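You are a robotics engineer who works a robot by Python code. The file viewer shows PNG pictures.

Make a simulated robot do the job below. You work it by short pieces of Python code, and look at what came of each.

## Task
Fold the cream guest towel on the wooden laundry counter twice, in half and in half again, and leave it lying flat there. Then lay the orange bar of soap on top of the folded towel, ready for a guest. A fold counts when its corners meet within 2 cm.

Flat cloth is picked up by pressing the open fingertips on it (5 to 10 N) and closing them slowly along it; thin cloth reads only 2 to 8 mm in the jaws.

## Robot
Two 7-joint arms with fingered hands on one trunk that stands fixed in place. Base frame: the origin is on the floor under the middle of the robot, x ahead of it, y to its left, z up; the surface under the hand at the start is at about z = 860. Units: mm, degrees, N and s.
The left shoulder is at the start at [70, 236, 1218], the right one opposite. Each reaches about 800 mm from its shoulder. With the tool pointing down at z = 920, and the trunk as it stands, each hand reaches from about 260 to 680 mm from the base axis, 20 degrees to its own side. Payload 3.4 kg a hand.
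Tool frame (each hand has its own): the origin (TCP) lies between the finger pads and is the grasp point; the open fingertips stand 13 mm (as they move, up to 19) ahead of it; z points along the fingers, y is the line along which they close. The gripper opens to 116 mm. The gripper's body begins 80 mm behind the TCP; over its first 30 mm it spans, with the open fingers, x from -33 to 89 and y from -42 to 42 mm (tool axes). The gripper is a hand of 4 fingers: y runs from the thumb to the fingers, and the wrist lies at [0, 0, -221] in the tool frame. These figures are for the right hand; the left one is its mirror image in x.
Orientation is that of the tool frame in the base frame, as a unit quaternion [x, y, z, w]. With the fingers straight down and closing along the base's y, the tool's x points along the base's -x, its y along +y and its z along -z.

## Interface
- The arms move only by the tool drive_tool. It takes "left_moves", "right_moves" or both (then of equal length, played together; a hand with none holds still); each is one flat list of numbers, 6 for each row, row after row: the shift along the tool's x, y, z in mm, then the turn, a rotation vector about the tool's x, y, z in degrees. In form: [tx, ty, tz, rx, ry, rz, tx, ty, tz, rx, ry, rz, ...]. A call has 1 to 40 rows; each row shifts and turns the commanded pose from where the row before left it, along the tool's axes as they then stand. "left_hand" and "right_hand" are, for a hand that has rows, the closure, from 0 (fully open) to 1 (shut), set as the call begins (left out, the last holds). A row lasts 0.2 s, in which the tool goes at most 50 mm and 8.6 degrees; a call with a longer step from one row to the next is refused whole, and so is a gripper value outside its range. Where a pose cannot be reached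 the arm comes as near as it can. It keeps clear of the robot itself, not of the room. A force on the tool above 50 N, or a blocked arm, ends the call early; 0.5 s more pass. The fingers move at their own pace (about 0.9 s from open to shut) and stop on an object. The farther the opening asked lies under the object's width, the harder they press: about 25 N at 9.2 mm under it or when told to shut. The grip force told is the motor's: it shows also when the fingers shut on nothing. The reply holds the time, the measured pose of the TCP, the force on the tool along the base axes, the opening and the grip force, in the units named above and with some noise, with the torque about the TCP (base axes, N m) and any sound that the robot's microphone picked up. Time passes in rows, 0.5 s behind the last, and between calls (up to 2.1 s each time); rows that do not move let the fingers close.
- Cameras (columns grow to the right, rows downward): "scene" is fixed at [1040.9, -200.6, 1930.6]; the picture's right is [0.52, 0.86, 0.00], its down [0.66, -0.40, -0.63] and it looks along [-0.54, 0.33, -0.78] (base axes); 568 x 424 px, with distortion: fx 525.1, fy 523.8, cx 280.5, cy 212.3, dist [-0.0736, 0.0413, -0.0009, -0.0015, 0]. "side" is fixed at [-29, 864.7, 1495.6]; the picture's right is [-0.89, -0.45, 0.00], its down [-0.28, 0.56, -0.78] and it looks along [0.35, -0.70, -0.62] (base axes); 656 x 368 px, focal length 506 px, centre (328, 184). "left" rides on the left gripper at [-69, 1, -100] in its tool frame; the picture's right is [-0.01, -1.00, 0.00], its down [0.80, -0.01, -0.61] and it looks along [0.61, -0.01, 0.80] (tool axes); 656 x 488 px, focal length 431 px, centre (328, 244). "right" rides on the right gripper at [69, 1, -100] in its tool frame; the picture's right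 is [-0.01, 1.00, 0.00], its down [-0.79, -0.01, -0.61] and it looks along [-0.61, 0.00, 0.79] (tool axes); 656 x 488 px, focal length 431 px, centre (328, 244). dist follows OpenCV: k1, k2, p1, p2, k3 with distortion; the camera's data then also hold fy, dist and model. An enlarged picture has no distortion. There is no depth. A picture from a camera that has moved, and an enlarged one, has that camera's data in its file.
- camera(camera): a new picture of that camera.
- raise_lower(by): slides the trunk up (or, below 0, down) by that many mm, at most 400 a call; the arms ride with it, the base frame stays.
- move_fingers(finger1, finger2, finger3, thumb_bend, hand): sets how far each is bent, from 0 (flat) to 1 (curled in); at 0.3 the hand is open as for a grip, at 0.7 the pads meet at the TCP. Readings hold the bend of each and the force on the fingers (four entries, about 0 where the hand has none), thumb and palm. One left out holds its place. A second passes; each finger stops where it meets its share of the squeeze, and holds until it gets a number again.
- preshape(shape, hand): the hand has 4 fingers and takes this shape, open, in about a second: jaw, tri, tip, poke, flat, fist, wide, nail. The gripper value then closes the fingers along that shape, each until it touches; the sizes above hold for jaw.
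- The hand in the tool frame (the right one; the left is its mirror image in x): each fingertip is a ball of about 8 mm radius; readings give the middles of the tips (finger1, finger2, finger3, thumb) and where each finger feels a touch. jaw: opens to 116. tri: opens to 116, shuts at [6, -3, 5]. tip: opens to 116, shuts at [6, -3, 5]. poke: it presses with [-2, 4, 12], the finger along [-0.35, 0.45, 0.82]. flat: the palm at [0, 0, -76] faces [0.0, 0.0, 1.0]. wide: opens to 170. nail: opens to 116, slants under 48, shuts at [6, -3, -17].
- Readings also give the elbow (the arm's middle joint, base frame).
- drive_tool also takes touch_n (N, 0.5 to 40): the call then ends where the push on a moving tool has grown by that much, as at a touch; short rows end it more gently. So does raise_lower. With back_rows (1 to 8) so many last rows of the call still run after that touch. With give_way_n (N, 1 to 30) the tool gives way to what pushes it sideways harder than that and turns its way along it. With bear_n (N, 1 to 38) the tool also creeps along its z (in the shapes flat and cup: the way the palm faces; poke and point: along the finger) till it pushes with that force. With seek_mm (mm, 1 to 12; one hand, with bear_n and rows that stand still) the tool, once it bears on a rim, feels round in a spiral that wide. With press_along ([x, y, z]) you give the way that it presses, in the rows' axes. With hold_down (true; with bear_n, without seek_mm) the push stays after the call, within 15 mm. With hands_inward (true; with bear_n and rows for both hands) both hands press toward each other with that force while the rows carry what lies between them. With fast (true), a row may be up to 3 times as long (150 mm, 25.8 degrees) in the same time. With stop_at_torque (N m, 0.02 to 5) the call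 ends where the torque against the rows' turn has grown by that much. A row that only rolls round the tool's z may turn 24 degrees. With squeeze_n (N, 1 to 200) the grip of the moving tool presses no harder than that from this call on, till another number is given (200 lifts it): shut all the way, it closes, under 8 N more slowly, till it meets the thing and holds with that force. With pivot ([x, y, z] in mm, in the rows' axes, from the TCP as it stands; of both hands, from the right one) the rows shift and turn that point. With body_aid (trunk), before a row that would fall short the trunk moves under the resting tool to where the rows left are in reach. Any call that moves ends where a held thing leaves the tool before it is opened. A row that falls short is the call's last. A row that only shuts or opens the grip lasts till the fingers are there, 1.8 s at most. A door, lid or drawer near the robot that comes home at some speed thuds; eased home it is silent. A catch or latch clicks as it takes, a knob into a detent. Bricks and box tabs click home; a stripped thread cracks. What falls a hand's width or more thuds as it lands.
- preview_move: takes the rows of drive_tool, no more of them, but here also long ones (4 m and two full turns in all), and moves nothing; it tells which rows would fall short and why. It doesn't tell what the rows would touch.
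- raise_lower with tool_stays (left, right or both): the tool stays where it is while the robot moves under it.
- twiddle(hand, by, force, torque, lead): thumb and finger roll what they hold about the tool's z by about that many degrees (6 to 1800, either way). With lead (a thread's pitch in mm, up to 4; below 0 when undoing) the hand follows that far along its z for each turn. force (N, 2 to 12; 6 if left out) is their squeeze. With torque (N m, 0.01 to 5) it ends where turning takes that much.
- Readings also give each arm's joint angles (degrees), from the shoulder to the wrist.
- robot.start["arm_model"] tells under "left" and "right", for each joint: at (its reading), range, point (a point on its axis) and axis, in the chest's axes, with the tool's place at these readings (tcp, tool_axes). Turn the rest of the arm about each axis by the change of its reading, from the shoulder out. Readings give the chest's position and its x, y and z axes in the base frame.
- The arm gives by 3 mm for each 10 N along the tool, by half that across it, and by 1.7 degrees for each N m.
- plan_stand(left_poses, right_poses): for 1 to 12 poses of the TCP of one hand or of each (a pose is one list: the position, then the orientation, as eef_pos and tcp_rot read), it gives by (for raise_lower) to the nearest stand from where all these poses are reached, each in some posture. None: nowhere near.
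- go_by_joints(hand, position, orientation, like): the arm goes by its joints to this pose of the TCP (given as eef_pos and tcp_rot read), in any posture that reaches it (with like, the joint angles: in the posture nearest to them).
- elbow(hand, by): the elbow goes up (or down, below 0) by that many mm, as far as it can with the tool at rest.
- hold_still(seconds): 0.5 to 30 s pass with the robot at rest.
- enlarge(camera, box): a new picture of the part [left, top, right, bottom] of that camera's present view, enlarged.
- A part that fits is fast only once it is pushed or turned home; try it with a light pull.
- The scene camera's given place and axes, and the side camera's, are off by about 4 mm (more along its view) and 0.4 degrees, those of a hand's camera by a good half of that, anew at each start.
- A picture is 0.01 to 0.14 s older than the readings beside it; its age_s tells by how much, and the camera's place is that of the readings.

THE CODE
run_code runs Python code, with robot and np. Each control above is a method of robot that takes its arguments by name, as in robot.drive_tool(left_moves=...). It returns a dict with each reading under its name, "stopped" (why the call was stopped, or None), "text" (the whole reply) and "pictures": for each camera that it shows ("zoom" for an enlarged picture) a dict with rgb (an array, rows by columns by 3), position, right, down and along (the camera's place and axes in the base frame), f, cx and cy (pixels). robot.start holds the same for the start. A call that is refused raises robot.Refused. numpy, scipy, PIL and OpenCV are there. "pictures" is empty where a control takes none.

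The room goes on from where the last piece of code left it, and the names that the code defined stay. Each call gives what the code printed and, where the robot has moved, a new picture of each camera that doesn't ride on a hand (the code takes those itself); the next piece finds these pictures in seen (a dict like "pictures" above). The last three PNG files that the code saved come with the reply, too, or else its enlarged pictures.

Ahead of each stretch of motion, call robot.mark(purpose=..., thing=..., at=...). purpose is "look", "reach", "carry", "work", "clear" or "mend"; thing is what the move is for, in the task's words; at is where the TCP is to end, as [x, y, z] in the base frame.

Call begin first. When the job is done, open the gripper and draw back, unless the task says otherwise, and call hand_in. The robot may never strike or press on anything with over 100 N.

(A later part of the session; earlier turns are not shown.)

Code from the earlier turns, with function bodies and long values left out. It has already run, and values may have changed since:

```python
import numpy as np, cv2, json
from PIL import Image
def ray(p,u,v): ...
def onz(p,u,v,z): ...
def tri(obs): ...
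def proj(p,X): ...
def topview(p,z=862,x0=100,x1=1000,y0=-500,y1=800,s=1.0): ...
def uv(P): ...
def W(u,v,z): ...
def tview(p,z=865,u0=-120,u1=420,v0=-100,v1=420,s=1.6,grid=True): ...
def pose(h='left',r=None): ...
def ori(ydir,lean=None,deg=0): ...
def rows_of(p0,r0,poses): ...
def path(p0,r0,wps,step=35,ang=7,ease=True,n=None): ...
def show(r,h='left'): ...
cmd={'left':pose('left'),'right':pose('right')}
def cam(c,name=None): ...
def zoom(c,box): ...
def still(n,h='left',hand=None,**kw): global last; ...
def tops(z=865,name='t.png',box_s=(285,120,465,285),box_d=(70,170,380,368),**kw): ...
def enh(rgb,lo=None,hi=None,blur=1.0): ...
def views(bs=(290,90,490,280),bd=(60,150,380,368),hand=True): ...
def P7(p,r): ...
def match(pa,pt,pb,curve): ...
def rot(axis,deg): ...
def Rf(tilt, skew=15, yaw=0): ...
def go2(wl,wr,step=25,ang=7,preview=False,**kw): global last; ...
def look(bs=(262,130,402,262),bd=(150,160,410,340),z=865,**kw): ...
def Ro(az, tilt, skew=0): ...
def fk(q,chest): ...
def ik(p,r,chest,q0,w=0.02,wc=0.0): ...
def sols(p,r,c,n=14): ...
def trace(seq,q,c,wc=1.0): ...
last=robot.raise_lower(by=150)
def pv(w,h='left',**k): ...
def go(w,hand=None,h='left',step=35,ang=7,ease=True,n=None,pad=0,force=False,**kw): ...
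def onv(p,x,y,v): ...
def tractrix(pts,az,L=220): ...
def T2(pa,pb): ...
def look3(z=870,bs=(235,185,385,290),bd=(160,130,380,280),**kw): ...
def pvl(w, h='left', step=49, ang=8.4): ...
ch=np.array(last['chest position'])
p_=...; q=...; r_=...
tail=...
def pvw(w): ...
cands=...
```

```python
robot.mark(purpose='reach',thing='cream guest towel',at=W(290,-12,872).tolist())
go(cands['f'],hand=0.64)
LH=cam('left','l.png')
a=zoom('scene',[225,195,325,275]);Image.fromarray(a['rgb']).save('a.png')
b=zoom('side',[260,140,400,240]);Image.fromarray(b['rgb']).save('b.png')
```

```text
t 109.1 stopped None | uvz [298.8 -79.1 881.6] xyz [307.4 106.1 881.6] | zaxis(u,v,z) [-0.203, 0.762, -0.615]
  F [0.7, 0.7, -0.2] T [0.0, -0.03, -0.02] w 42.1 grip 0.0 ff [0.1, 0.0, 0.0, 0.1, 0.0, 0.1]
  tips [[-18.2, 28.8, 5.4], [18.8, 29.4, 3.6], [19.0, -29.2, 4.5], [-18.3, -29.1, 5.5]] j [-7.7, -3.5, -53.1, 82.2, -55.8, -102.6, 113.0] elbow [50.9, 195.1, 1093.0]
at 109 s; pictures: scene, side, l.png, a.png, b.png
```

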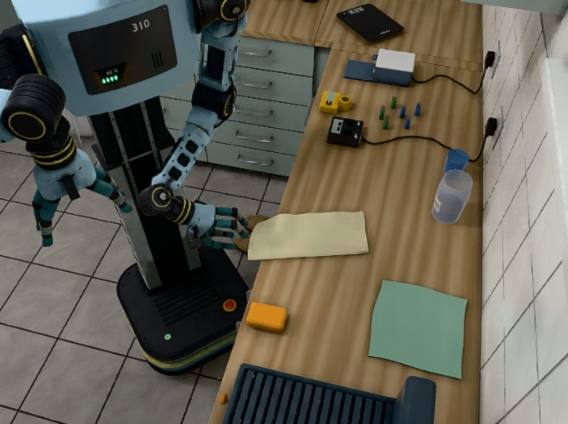

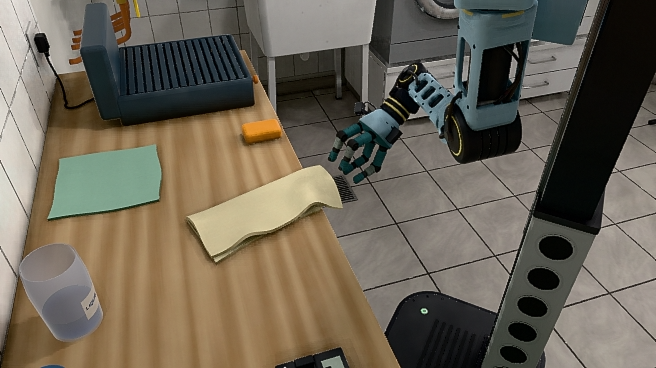

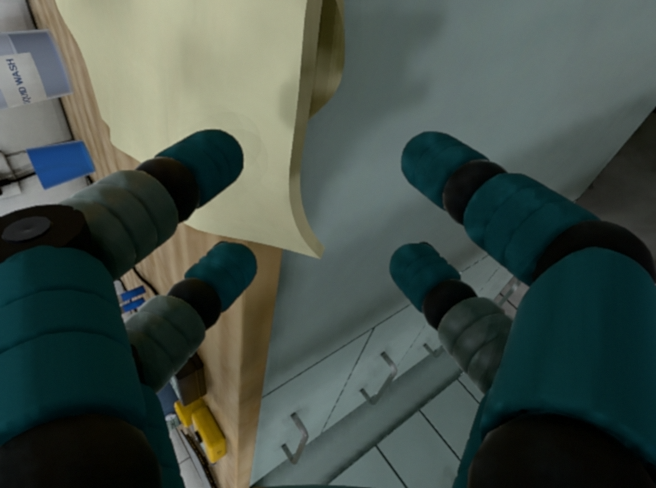

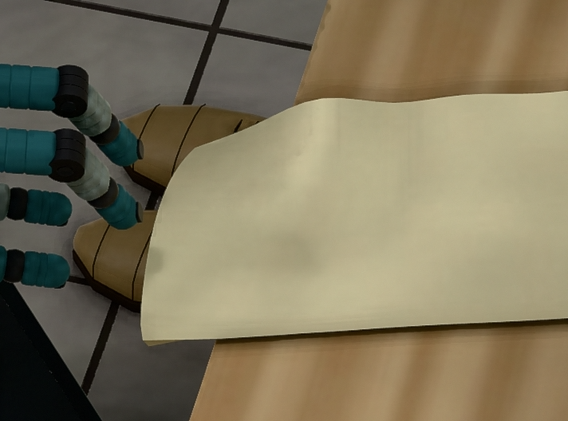

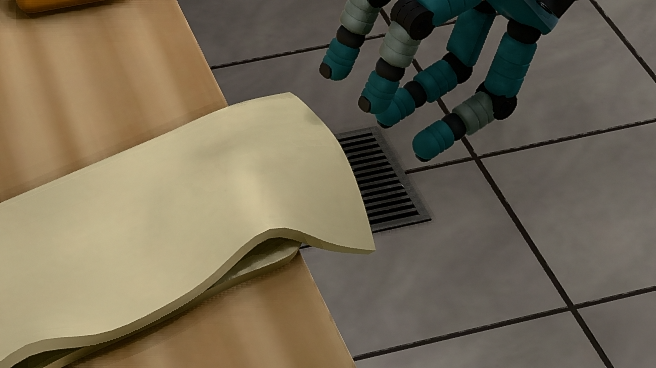

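```python
c=zoom('left',[200,0,420,270]);Image.fromarray(cv2.resize(c['rgb'],None,fx=1.4,fy=1.4,interpolation=cv2.INTER_CUBIC)).save('l.png')
b2=zoom('side',[285,160,365,225]);Image.fromarray(cv2.resize(b2['rgb'],None,fx=1.4,fy=1.4,interpolation=cv2.INTER_CUBIC)).save('b.png')
print('A',[ (uv(x),e) for x,e in [tri([(LH,320,256),(b,373,249)])]])
curb=[(292,93),(312,112),(333,135),(350,170),(362,205),(373,247)]
for pt in [(306,0),(302,60),(296,120),(289,175),(296,220)]: print(pt,match(LH,pt,b,curb))
print('fold front end',uv(tri([(a,143,340),(b,291,93)])[0]))
Image.fromarray(np.hstack([tview(q,872,u0=170,u1=400,v0=-90,v1=100,s=2.5) for q in (a,b,LH)])).save('t.png')
```

```text
A [(array([223. , -41.6, 843. ]), [1.091254280617896, 1.0912542806179681])]
(306, 0) (array([340. , -34.8, 864.3]), 0.1, array([294.7,  95.5]))
(302, 60) (array([324.6, -37.8, 865.5]), 0.0, array([308.1, 108.3]))
(296, 120) (array([305.9, -40.5, 866.9]), 0.1, array([323.3, 124.4]))
(289, 175) (array([283.8, -41.7, 867.9]), 0.0, array([338.2, 145.8]))
(296, 220) (array([257.2, -41.9, 861.5]), 0.0, array([354.7, 183.8]))
fold front end [350.7 -33.  857.7]
at 109 s; pictures: l.png, b.png, t.png
```

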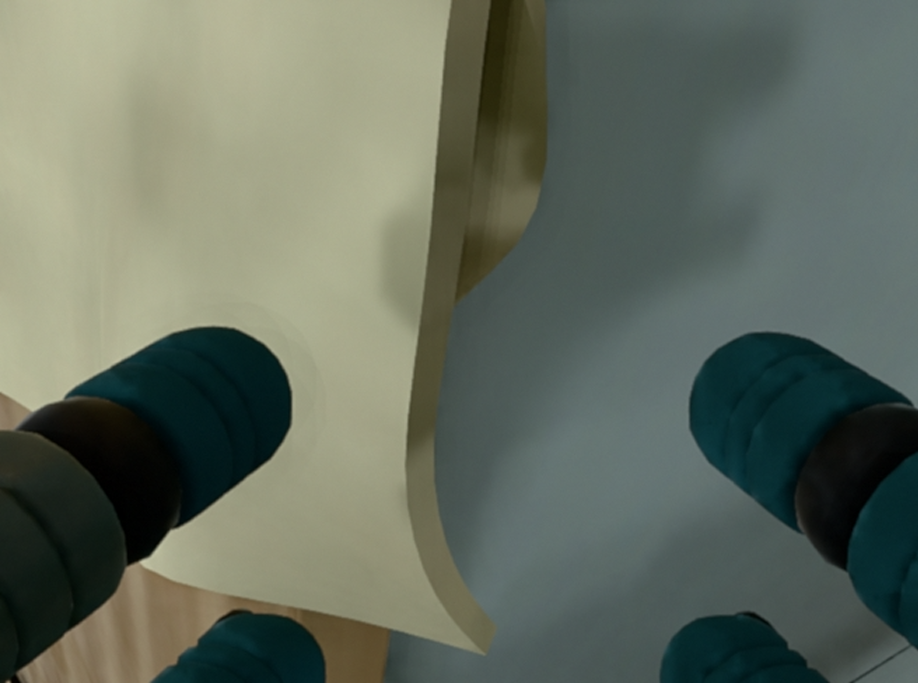

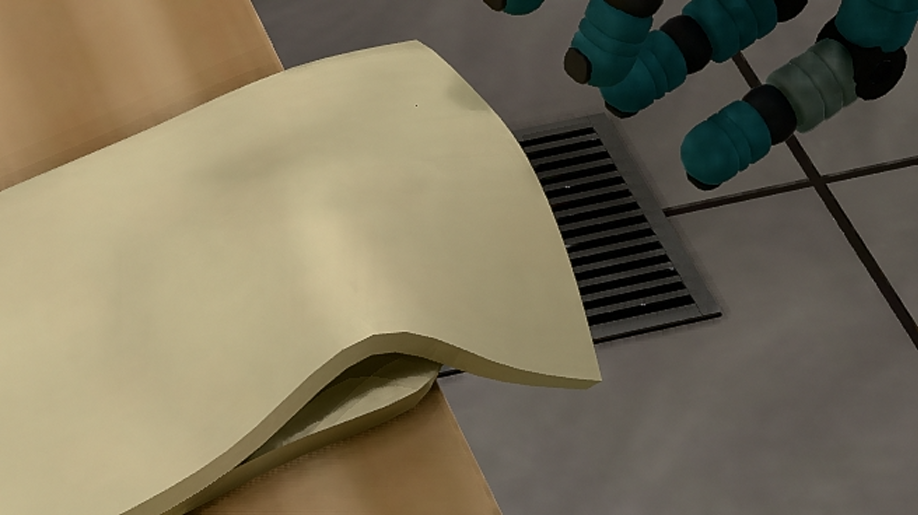

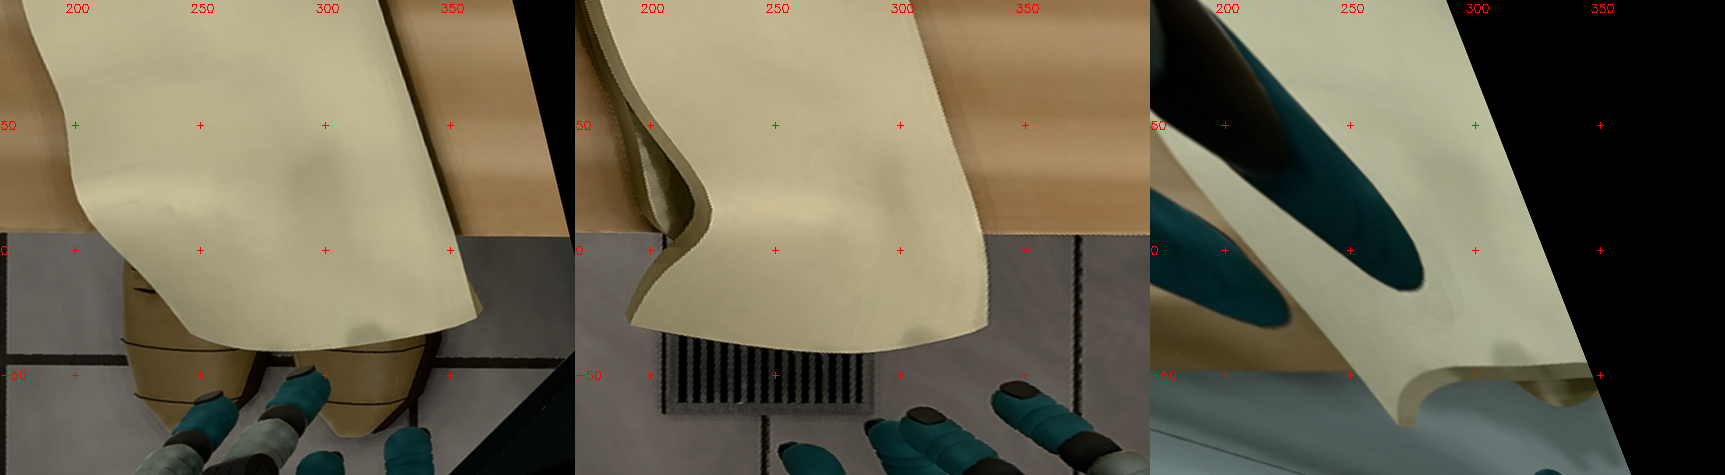

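```python
for pt in [(344,10),(345,55),(340,85),(325,105),(311,117)]: print('bottom rim',[onv(LH,*pt,v) for v in (-35,-28)])
Rg=Ro(111,53)
wi=[(W(304,-50,864),Ro(109,53)),(W(292,-17,864),Rg),(W(294.5,-23,868),Rg)]
tail=[(W(284,5,935),Ro(110,38)),(W(254,100,995),Ro(108,10)),(W(228,180,965),Ro(106,-10)),(W(218,217,910),Ro(105,-25))]
print(pv(wi));print(pvl(wi+tail,step=30,ang=6))
```

```text
bottom rim [array([336.2, -35. , 850. ]), array([332.7, -28. , 843.6])]
bottom rim [array([321.7, -35. , 845.9]), array([317.3, -28. , 839.2])]
bottom rim [array([310.9, -35. , 845.5]), array([305.7, -28. , 838.7])]
bottom rim [array([304.3, -35. , 850.7]), array([298.7, -28. , 844.3])]
bottom rim [array([300.9, -35. , 856.2]), array([295. , -28. , 850.2])]
every row is in reach
every row is in reach
at 109 s; pictures: scene, side
```

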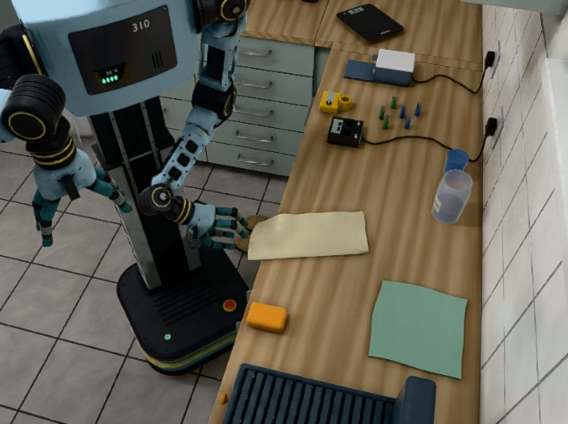

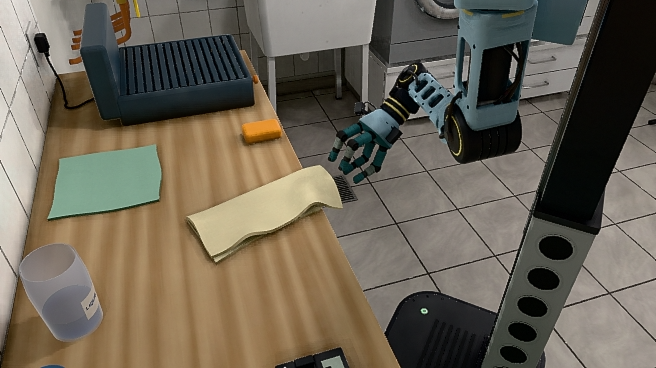

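```python
go([(W(309,-50,862),Ro(109,53)),(W(295,-9,862),Rg)],hand=0.40,step=16)
LH=cam('left','l0.png')
robot.mark(purpose='work',thing='cream guest towel',at=W(299,-22,868).tolist())
go([(W(295,-10,865),Rg)],hand=0.62,n=2,ease=False)
LH=cam('left','l1.png')
go([(W(299,-22,868),Rg)],hand=1.0,n=8,ease=False,pad=3,squeeze_n=7.5)
LH=cam('left','l.png')
```

```text
t 111.4 stopped None | uvz [295.7  -7.4 859. ] xyz [355.6 159.3 859. ] | zaxis(u,v,z) [-0.29, 0.747, -0.598]
  F [0.1, 1.2, 0.1] T [0.01, 0.02, 0.02] w 68.9 grip 0.0 ff [0.1, 0.0, 0.1, 0.0, 0.1, 0.0]
  tips [[-18.8, 42.1, 5.3], [18.4, 42.9, 5.0], [18.6, -42.7, 5.1], [-17.3, -42.4, 5.2]] j [-1.6, -3.0, -44.5, 74.6, -52.1, -98.0, 114.6] elbow [81.7, 201.7, 1095.1]
t 112.4 stopped None | uvz [296.3  -7.7 862.9] xyz [355.8 158.6 862.9] | zaxis(u,v,z) [-0.29, 0.747, -0.598]
  F [0.2, 0.8, 0.6] T [0.02, 0.0, 0.0] w 36.9 grip 3.4 ff [0.1, 0.0, 0.0, 0.0, 0.0, 0.0]
  tips [[-18.7, 22.5, 3.4], [19.0, 23.1, 3.6], [19.6, -22.1, 3.5], [-17.9, -24.6, 3.2]] j [-1.9, -2.8, -44.5, 75.6, -52.2, -98.5, 114.1] elbow [81.6, 202.2, 1094.0]
t 115.1 stopped None | uvz [299.7 -21.  867.5] xyz [348.9 146.8 867.5] | zaxis(u,v,z) [-0.291, 0.75, -0.595]
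  F [1.2, 1.3, 4.1] T [0.08, -0.04, 0.0] w 16.7 grip 7.6 ff [0.0, 0.1, 0.0, 0.0, 0.1, 0.1]
  tips [[-19.6, 14.4, 4.0], [19.6, 17.1, 4.5], [18.7, -13.6, 2.8], [-18.9, -10.8, 3.2]] j [-2.3, -4.1, -45.5, 75.5, -53.3, -99.9, 114.4] elbow [80.2, 196.5, 1097.0]
at 115 s; pictures: scene, side, l0.png, l1.png, l.png
```

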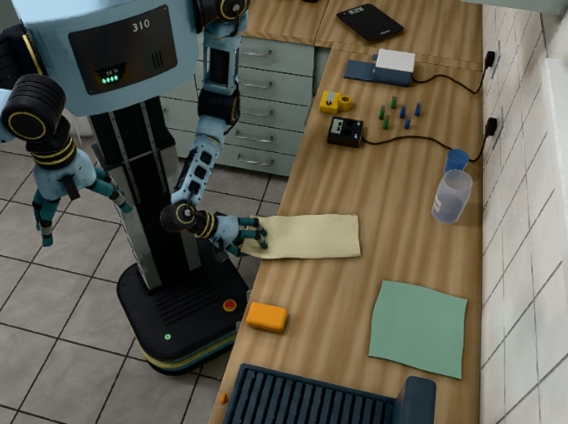

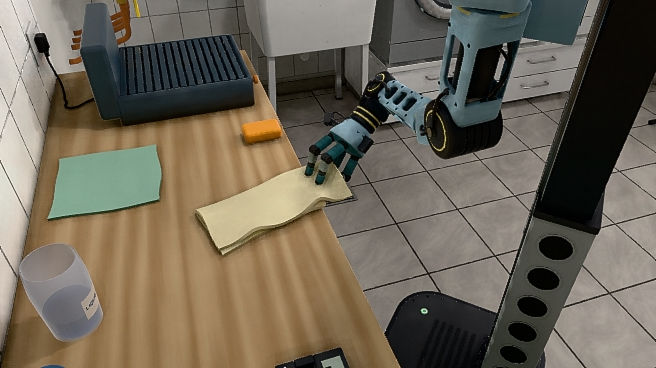

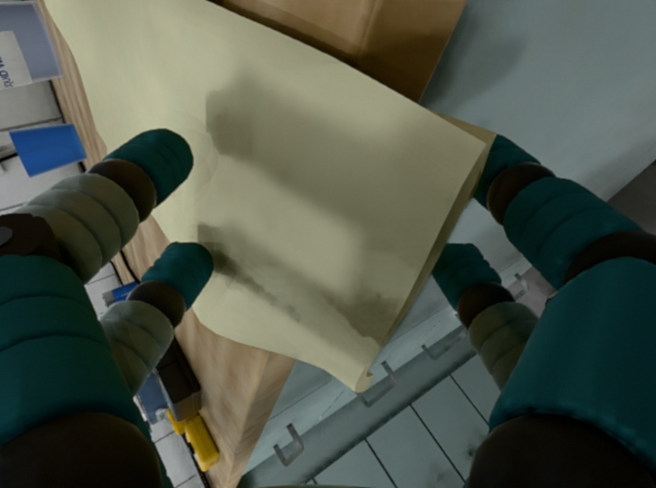

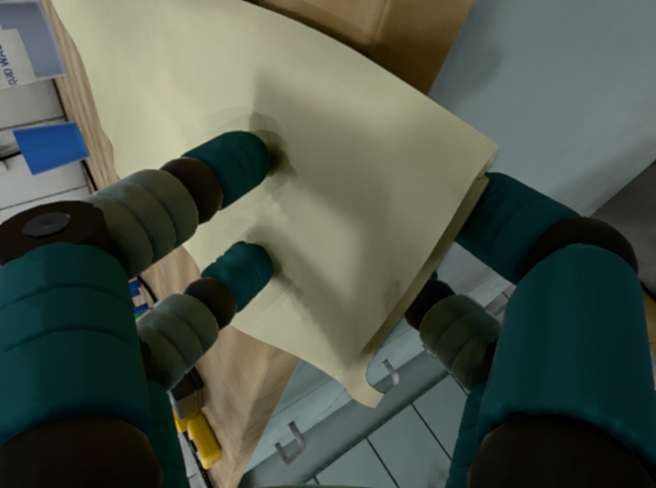

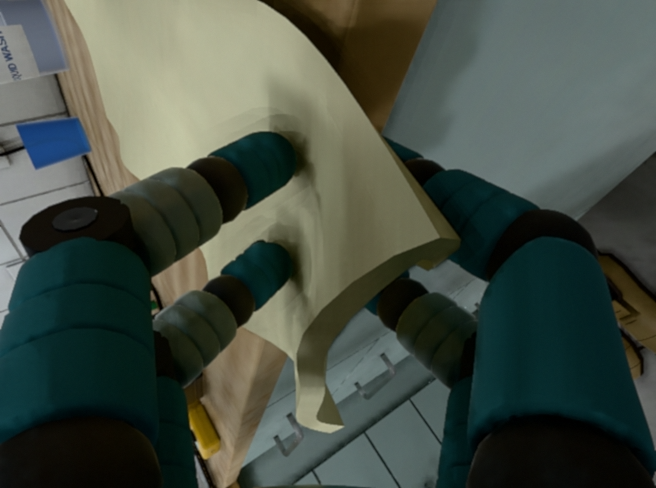

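```python
a=zoom('scene',[230,190,380,285]);b=zoom('side',[180,140,380,265])
Image.fromarray(cv2.resize(a['rgb'],None,fx=1.6,fy=1.6,interpolation=cv2.INTER_CUBIC)).save('a.png');Image.fromarray(cv2.resize(b['rgb'],None,fx=1.5,fy=1.5,interpolation=cv2.INTER_CUBIC)).save('b.png')
Image.fromarray(np.hstack([tview(q,869,u0=110,u1=400,v0=-90,v1=270,s=2.2) for q in (a,b)])).save('t.png')
```

```text
at 115 s; pictures: a.png, b.png, t.png
```

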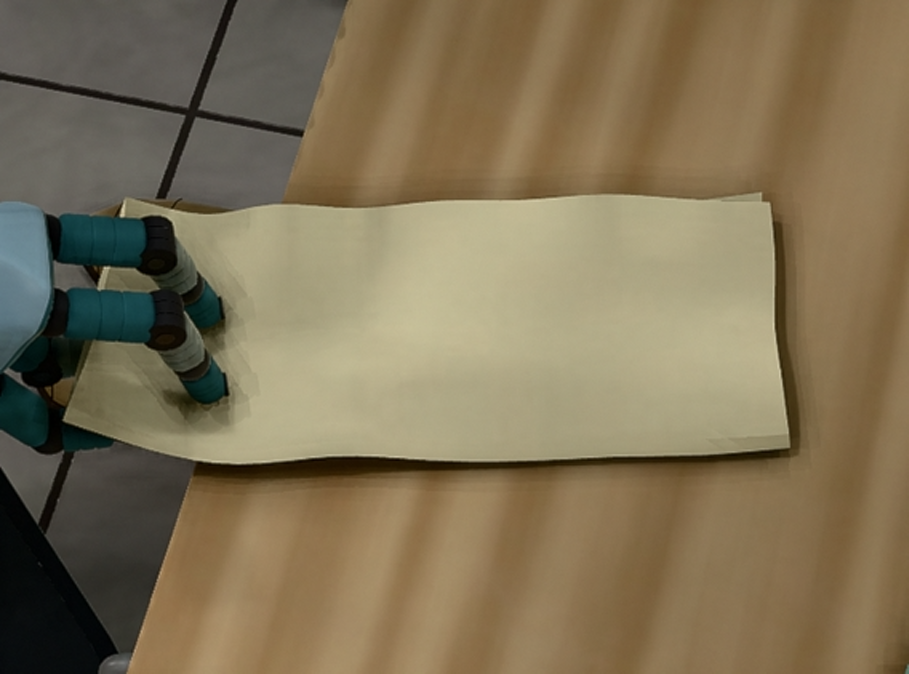

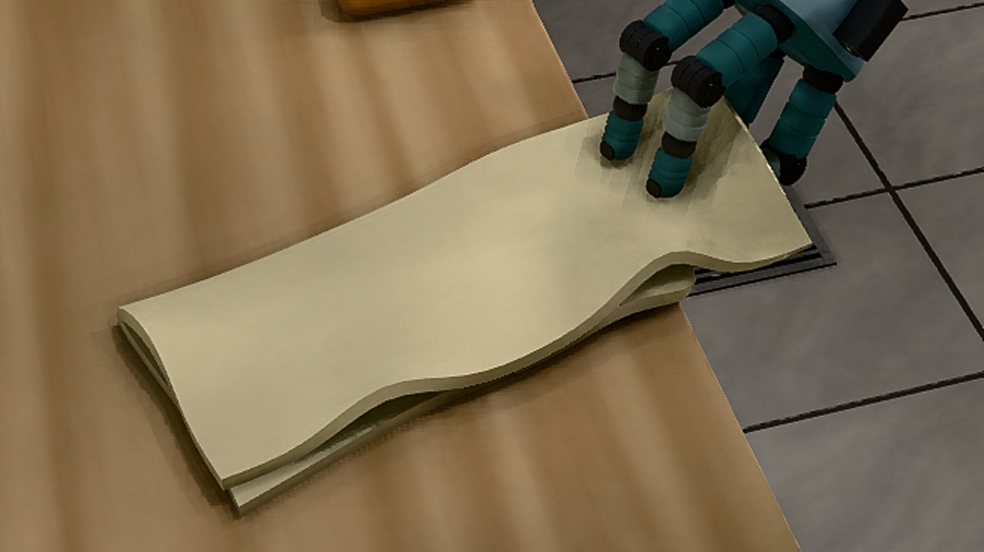

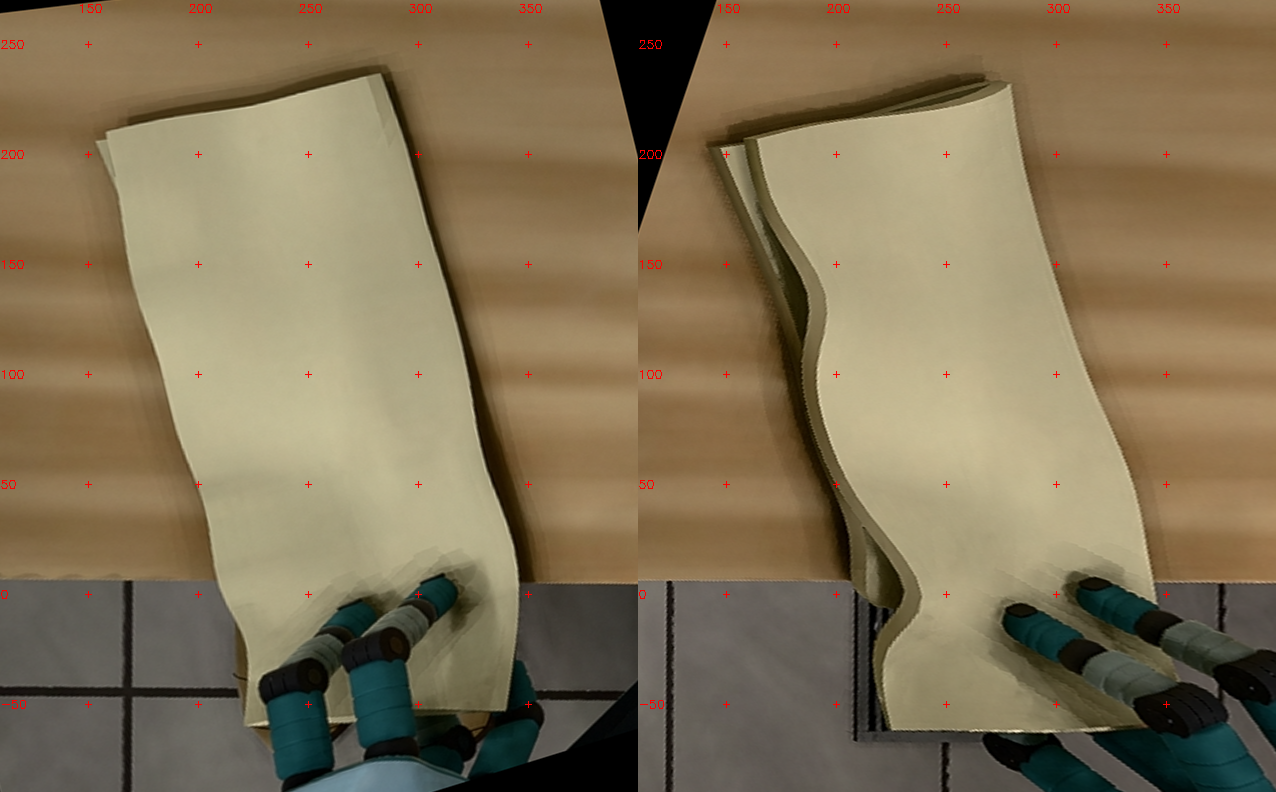

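```python
robot.mark(purpose='work',thing='cream guest towel',at=W(246,177,900).tolist())
go([(W(299,-18,893),Ro(110,48,2)),(W(290,18,945),Ro(108,32,6)),(W(272,85,985),Ro(104,5,10)),(W(257,140,965),Ro(103,-15,10))],step=16,ang=5)
def look4(z=875,bs=(255,165,405,285),bd=(150,120,370,280),**kw):
    a=zoom('scene',bs);b=zoom('side',bd);l=cam('left','l.png')
    Image.fromarray(cv2.resize(a['rgb'],None,fx=1.5,fy=1.5,interpolation=cv2.INTER_CUBIC)).save('a.png')
    Image.fromarray(cv2.resize(b['rgb'],None,fx=1.5,fy=1.5,interpolation=cv2.INTER_CUBIC)).save('b.png')
    return a,b,l
a,b,LH=look4()
```

```text
t 121.0 stopped None | uvz [257.5 140.5 961.6] xyz [432.4 291.3 961.6] | zaxis(u,v,z) [-0.111, -0.282, -0.953]
  F [0.0, -0.4, 0.3] T [0.04, -0.01, 0.02] w 12.2 grip 7.3 ff [0.0, 0.1, 0.0, 0.1, 0.0, 0.0]
  tips [[-19.3, 9.1, 3.3], [18.7, 12.3, 2.5], [19.1, -14.1, 4.7], [-19.6, -12.7, 4.8]] j [52.1, 52.6, -71.2, 82.8, 83.2, -86.2, 84.0] elbow [222.0, 438.6, 1261.8]
at 121 s; pictures: scene, side, l.png, a.png, b.png
```

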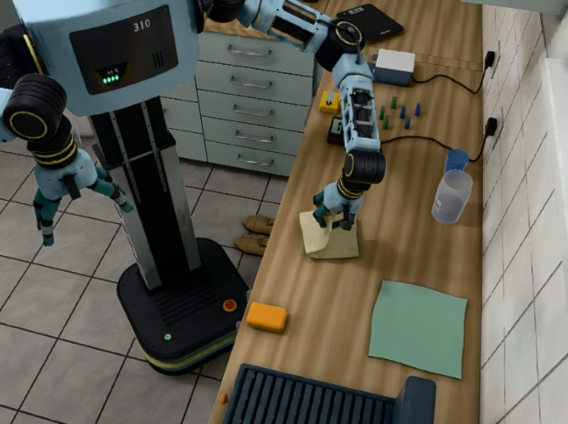

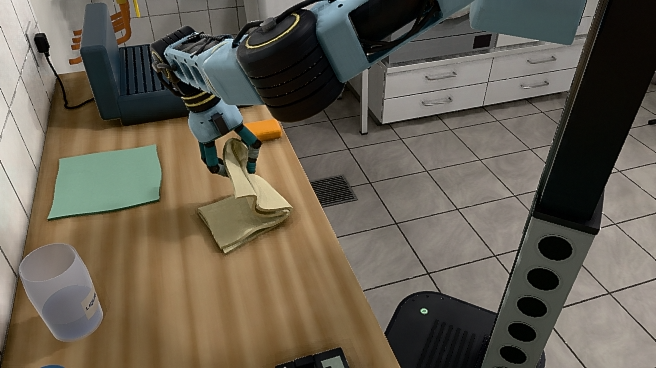

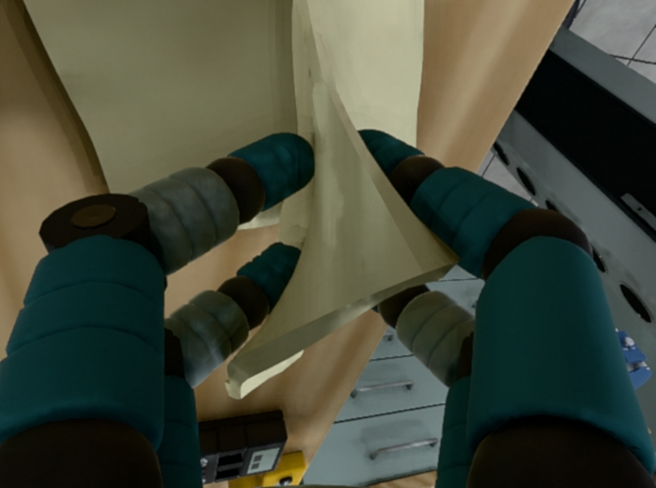

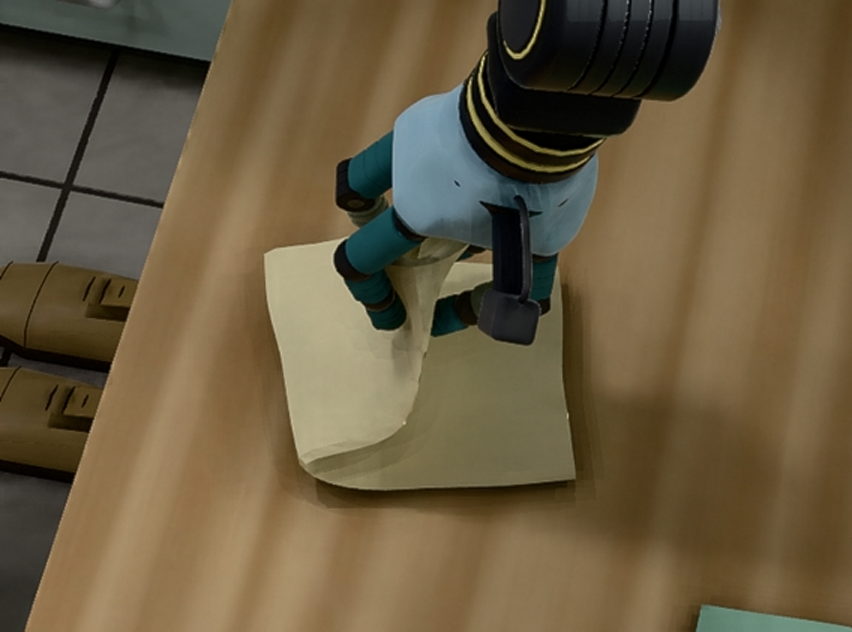

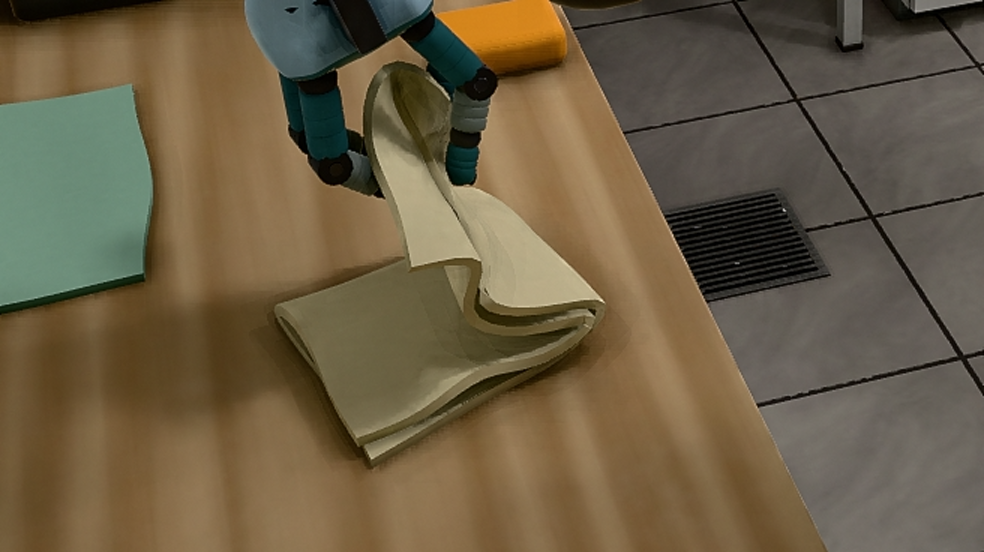

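```python
b2=zoom('side',[205,135,305,225]);Image.fromarray(cv2.resize(b2['rgb'],None,fx=2,fy=2,interpolation=cv2.INTER_CUBIC)).save('b.png')
b3=zoom('side',[235,175,300,225]);Image.fromarray(cv2.resize(b3['rgb'],None,fx=1.6,fy=1.6,interpolation=cv2.INTER_CUBIC)).save('c.png')
a2=zoom('scene',[292,195,352,262]);Image.fromarray(cv2.resize(a2['rgb'],None,fx=1.6,fy=1.6,interpolation=cv2.INTER_CUBIC)).save('a.png')
```

```text
at 121 s; pictures: b.png, c.png, a.png
```

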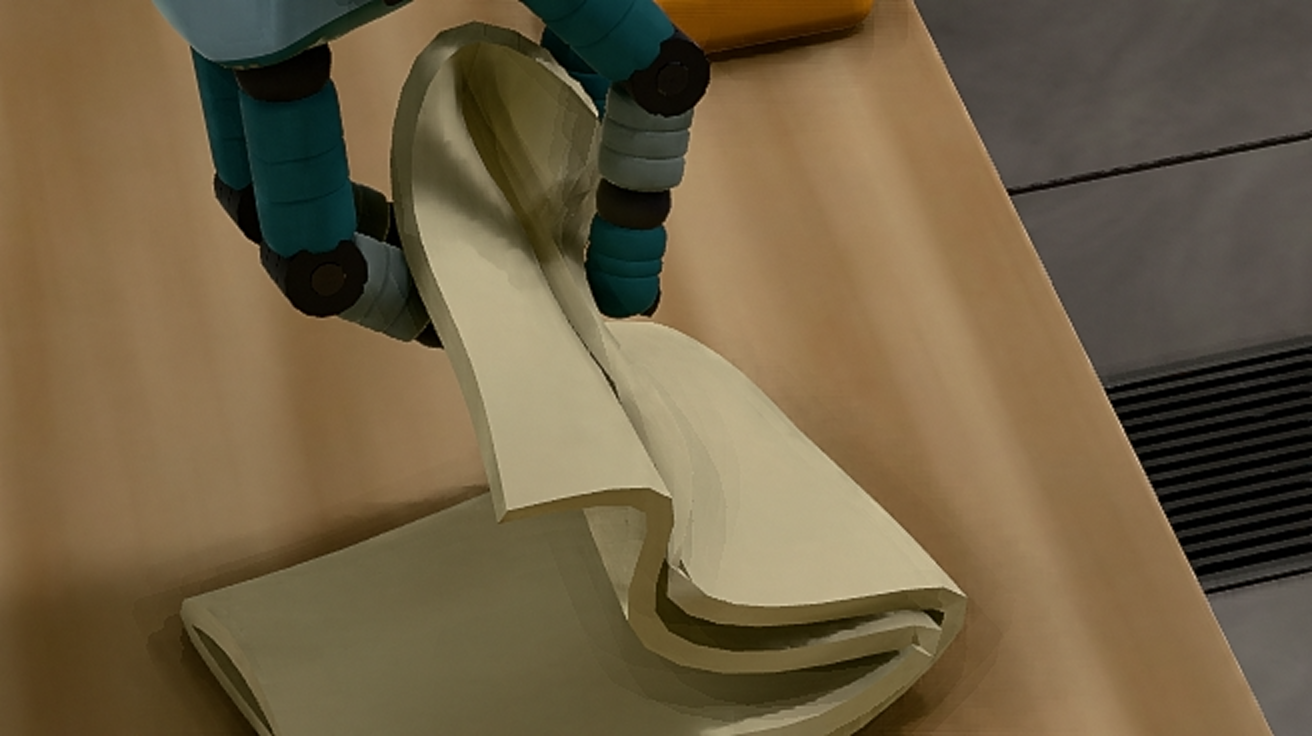

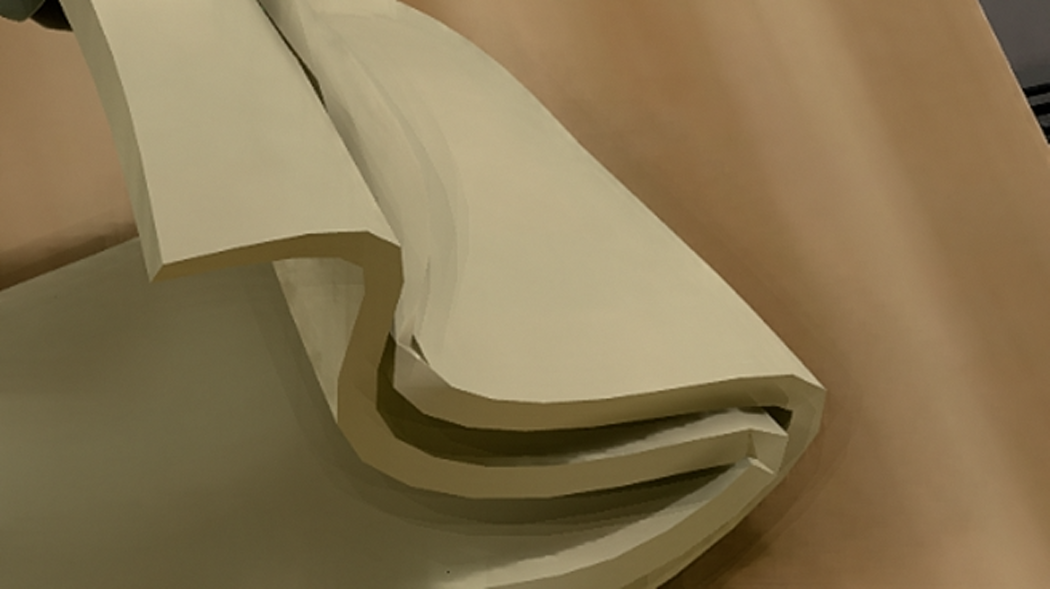

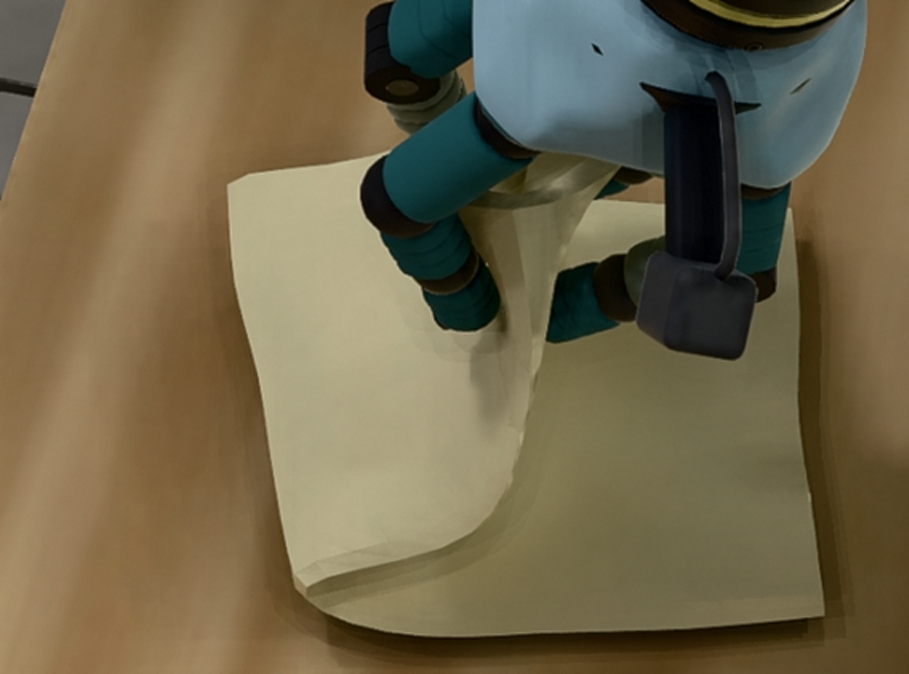

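```python
def T2(pa,pb):
    x,e=tri([(a,pa[0]/1.5,pa[1]/1.5),(b,pb[0]/1.5,pb[1]/1.5)]);return uv(x),round(e[0],1)
print('loop free side',T2((266,255),(603,305)))
print('back fold-side corner',T2((575,478),(276,306)))
print('loop fold side',uv(onz(a,303/1.5,468/1.5,885)))
print('D',uv(onz(b,358/1.5,441/1.5,872)),'C',uv(onz(b,371/1.5,458/1.5,866)))
p,q=pose()
X,e=tri([(LH,236,397),(b,409/1.5,268/1.5)]);print('A',uv(X),e,q.inv().apply(X-p))
X,e=tri([(LH,457,262),(a,388/1.5,262/1.5)]);print('front fold-side corner',uv(X),e,q.inv().apply(X-p))
print([uv(p+q.apply(t)) for t in last['left_fingertips']])
```

```text
loop free side (array([202.6,  65.6, 888. ]), 0.9)
back fold-side corner (array([282.9, 230.6, 866.5]), 2.3)
loop fold side [320.1 109.8 885. ]
D [160.8 202.7 872. ] C [153.2 198.3 866. ]
A [169.7 161.9 967.4] [2.9581717070122053, 2.9581717070122933] [82.2 38.  -1.8]
front fold-side corner [ 288.5  135.8 1005.7] [0.2820578169507163, 0.28205781695071774] [-21.9 -22.3 -44.1]
[array([273.8, 151.6, 952.9]), array([236.3, 148. , 959.2]), array([241.5, 122.4, 963.9]), array([278.7, 130.7, 957. ])]
at 121 s; pictures: none, as the robot has not moved
```

```python
go([(W(251,167,935),Ro(102,-27,9)),(W(248,177,903),Ro(101,-36,7))],step=12,ang=5)
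a,b,LH=look4(bs=(270,170,400,275),bd=(150,150,330,275))
```

```text
t 123.5 stopped None | uvz [249.6 178.7 904.6] xyz [453.7 324.  904.6] | zaxis(u,v,z) [-0.013, -0.587, -0.809]
  F [0.4, 0.9, 1.5] T [0.04, 0.03, 0.02] w 11.9 grip 8.0 ff [0.1, 0.0, 0.0, 0.0, 0.1, 0.0]
  tips [[-19.3, 9.1, 3.3], [18.7, 12.3, 2.5], [18.5, -12.9, 4.1], [-19.6, -12.7, 4.8]] j [57.7, 22.4, -72.5, 8.8, 97.3, -93.6, 34.9] elbow [298.6, 311.6, 1236.7]
at 123 s; pictures: scene, side, l.png, a.png, b.png
```

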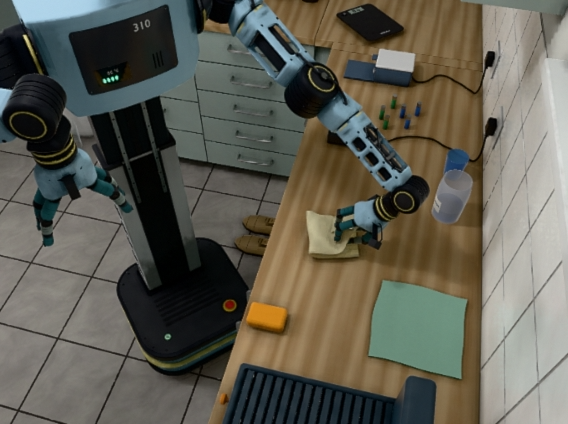

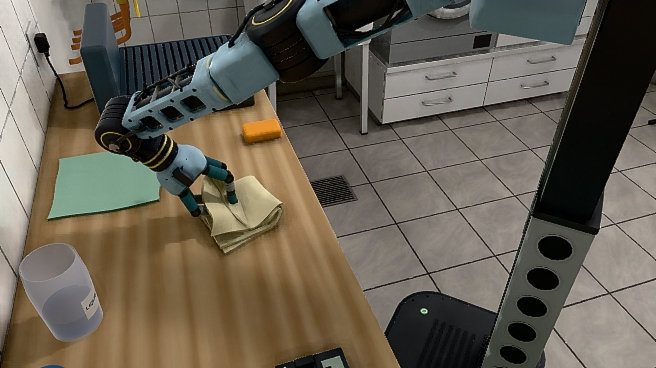

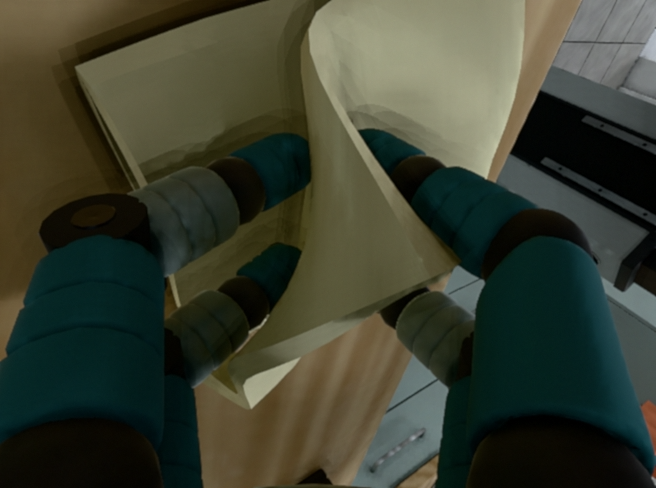

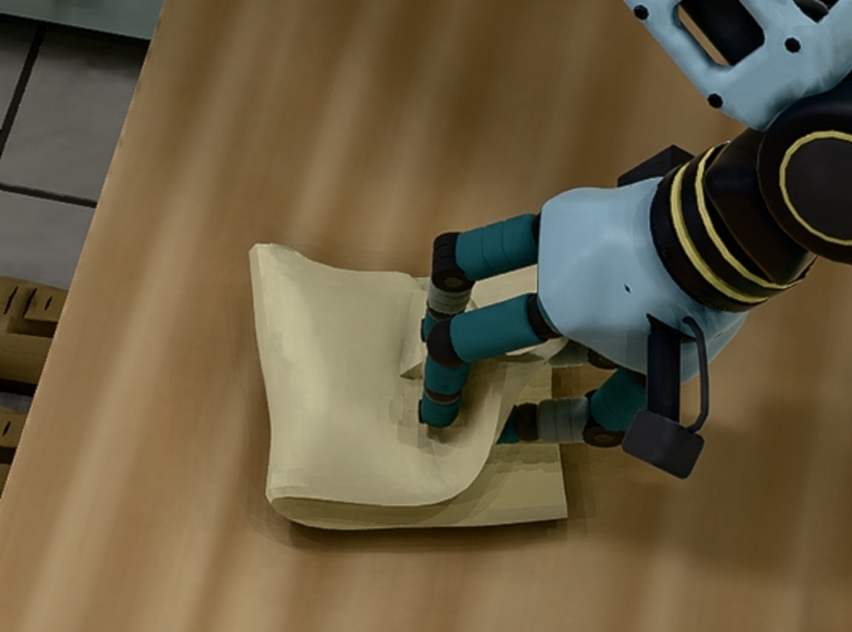

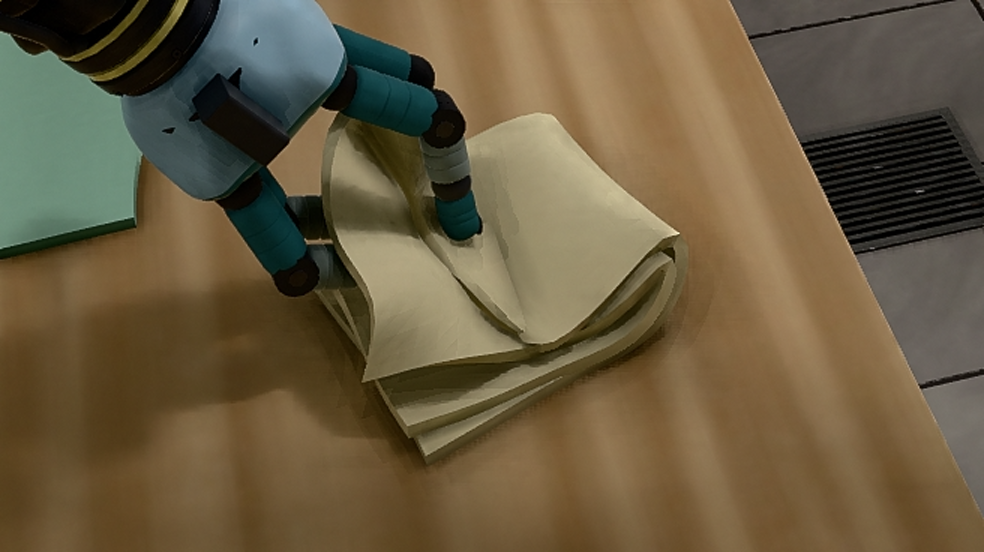

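```python
p,q=pose()
X,e=tri([(LH,250,408),(b,364/1.5,380/1.5)]);print('A',uv(X),e,q.inv().apply(X-p))
print('D',uv(onz(b,409/1.5,427/1.5,872)),'C',uv(onz(b,427/1.5,454/1.5,866)))
print('back fold corner hand',uv(onz(LH,77,67,870)),'scene',uv(onz(a,566/1.5,516/1.5,868)))
print('loop free',T2((252,246),(680,234)),'loop fold side',T2((268,492),(548,115)))
print('B tip',[uv(onz(a,402/1.5,377/1.5,z)) for z in (885,890,895)])
print('kink',[uv(onz(b,523/1.5,337/1.5,z)) for z in (885,890,895)])
print([uv(p+q.apply(t)) for t in last['left_fingertips']])
a2=zoom('scene',[310,205,362,255]);Image.fromarray(cv2.resize(a2['rgb'],None,fx=1.6,fy=1.6,interpolation=cv2.INTER_CUBIC)).save('a.png')
b2=zoom('side',[205,175,295,245]);Image.fromarray(cv2.resize(b2['rgb'],None,fx=1.7,fy=1.7,interpolation=cv2.INTER_CUBIC)).save('b.png')
```

```text
A [166.8 206.4 902.3] [9.341090607167605, 9.341090607167528] [ 77.9  37.2 -13.3]
D [163.5 202.2 872. ] C [152.9 197.7 866. ]
back fold corner hand [280.8 229.2 870. ] scene [283.8 232.5 868. ]
loop free (array([203.8,  82.1, 904.6]), 0.8) loop fold side (array([316.8, 113.5, 891. ]), 0.4)
B tip [array([242.4, 155.7, 885. ]), array([246.2, 156. , 890. ]), array([250. , 156.3, 895. ])]
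kink [array([185.4, 151.6, 885. ]), array([180. , 152.2, 890. ]), array([174.6, 152.8, 895. ])]
[array([267.1, 186.5, 894.6]), array([229.1, 184.7, 897.5]), array([233.5, 163.6, 910.7]), array([271. , 168.2, 905.9])]
at 123 s; pictures: a.png, b.png
```

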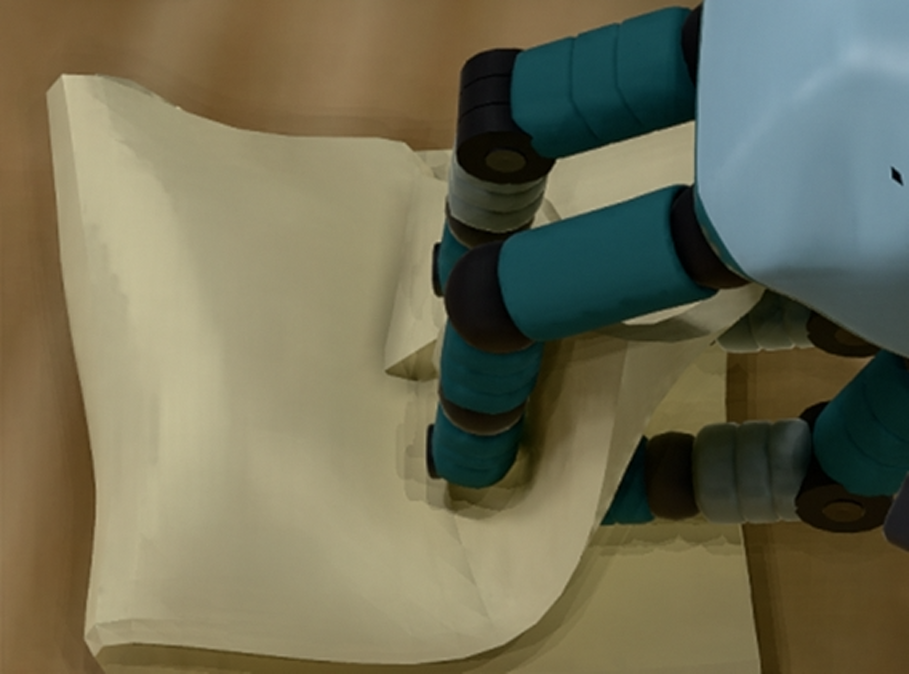

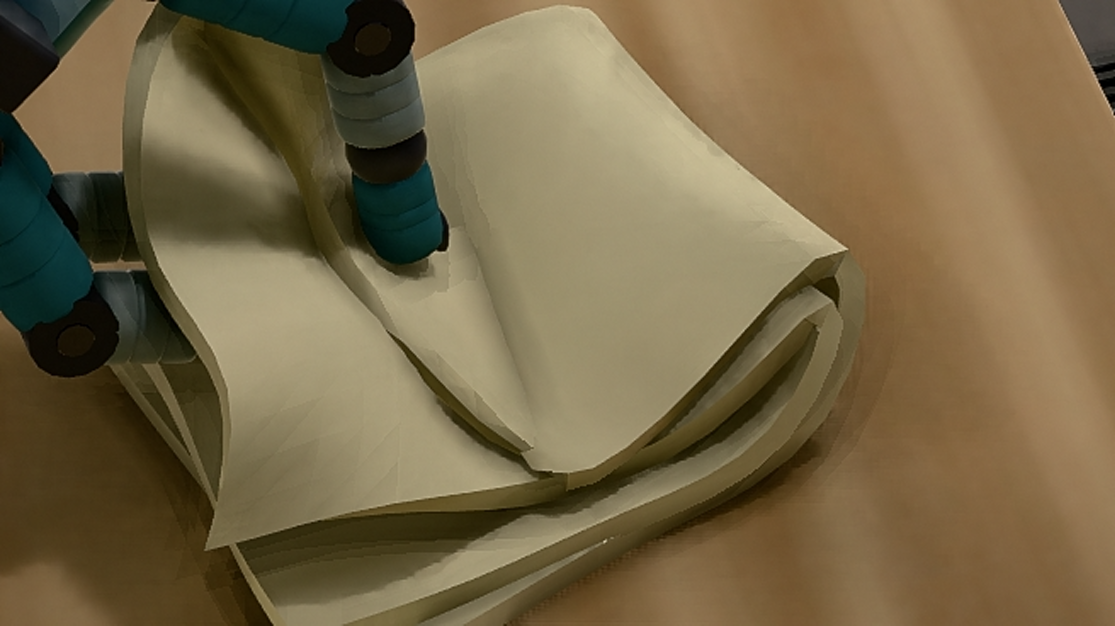

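```python
go([(W(242,173,897),Ro(101,-35,4))],n=3,ease=False)
a,b,LH=look4(bs=(270,170,400,275),bd=(150,150,330,275))
print('A',[uv(onz(b,0,0,895))*0])
wr=[(W(237,195,900),Ro(101,-30,2)),(W(227,240,908),Ro(101,-18,0)),(W(222,255,935),Ro(101,-12,0))]
print(pv(wr,step=14,ang=4))
```

```text
t 124.6 stopped None | uvz [241.9 173.  899.7] xyz [444.2 325.3 899.7] | zaxis(u,v,z) [0.031, -0.563, -0.826]
  F [0.5, 1.2, 4.2] T [0.08, 0.08, -0.02] w 12.0 grip 7.4 ff [0.0, 0.1, 0.0, 0.0, 0.0, 0.1]
  tips [[-19.5, 9.7, 3.1], [18.7, 12.3, 2.5], [18.5, -12.9, 4.1], [-19.6, -12.7, 4.8]] j [49.4, 36.0, -63.9, 35.8, 94.1, -89.9, 46.4] elbow [256.8, 376.0, 1227.4]
A [array([0., 0., 0.])]
every row is in reach
at 125 s; pictures: scene, side, l.png, a.png, b.png
```

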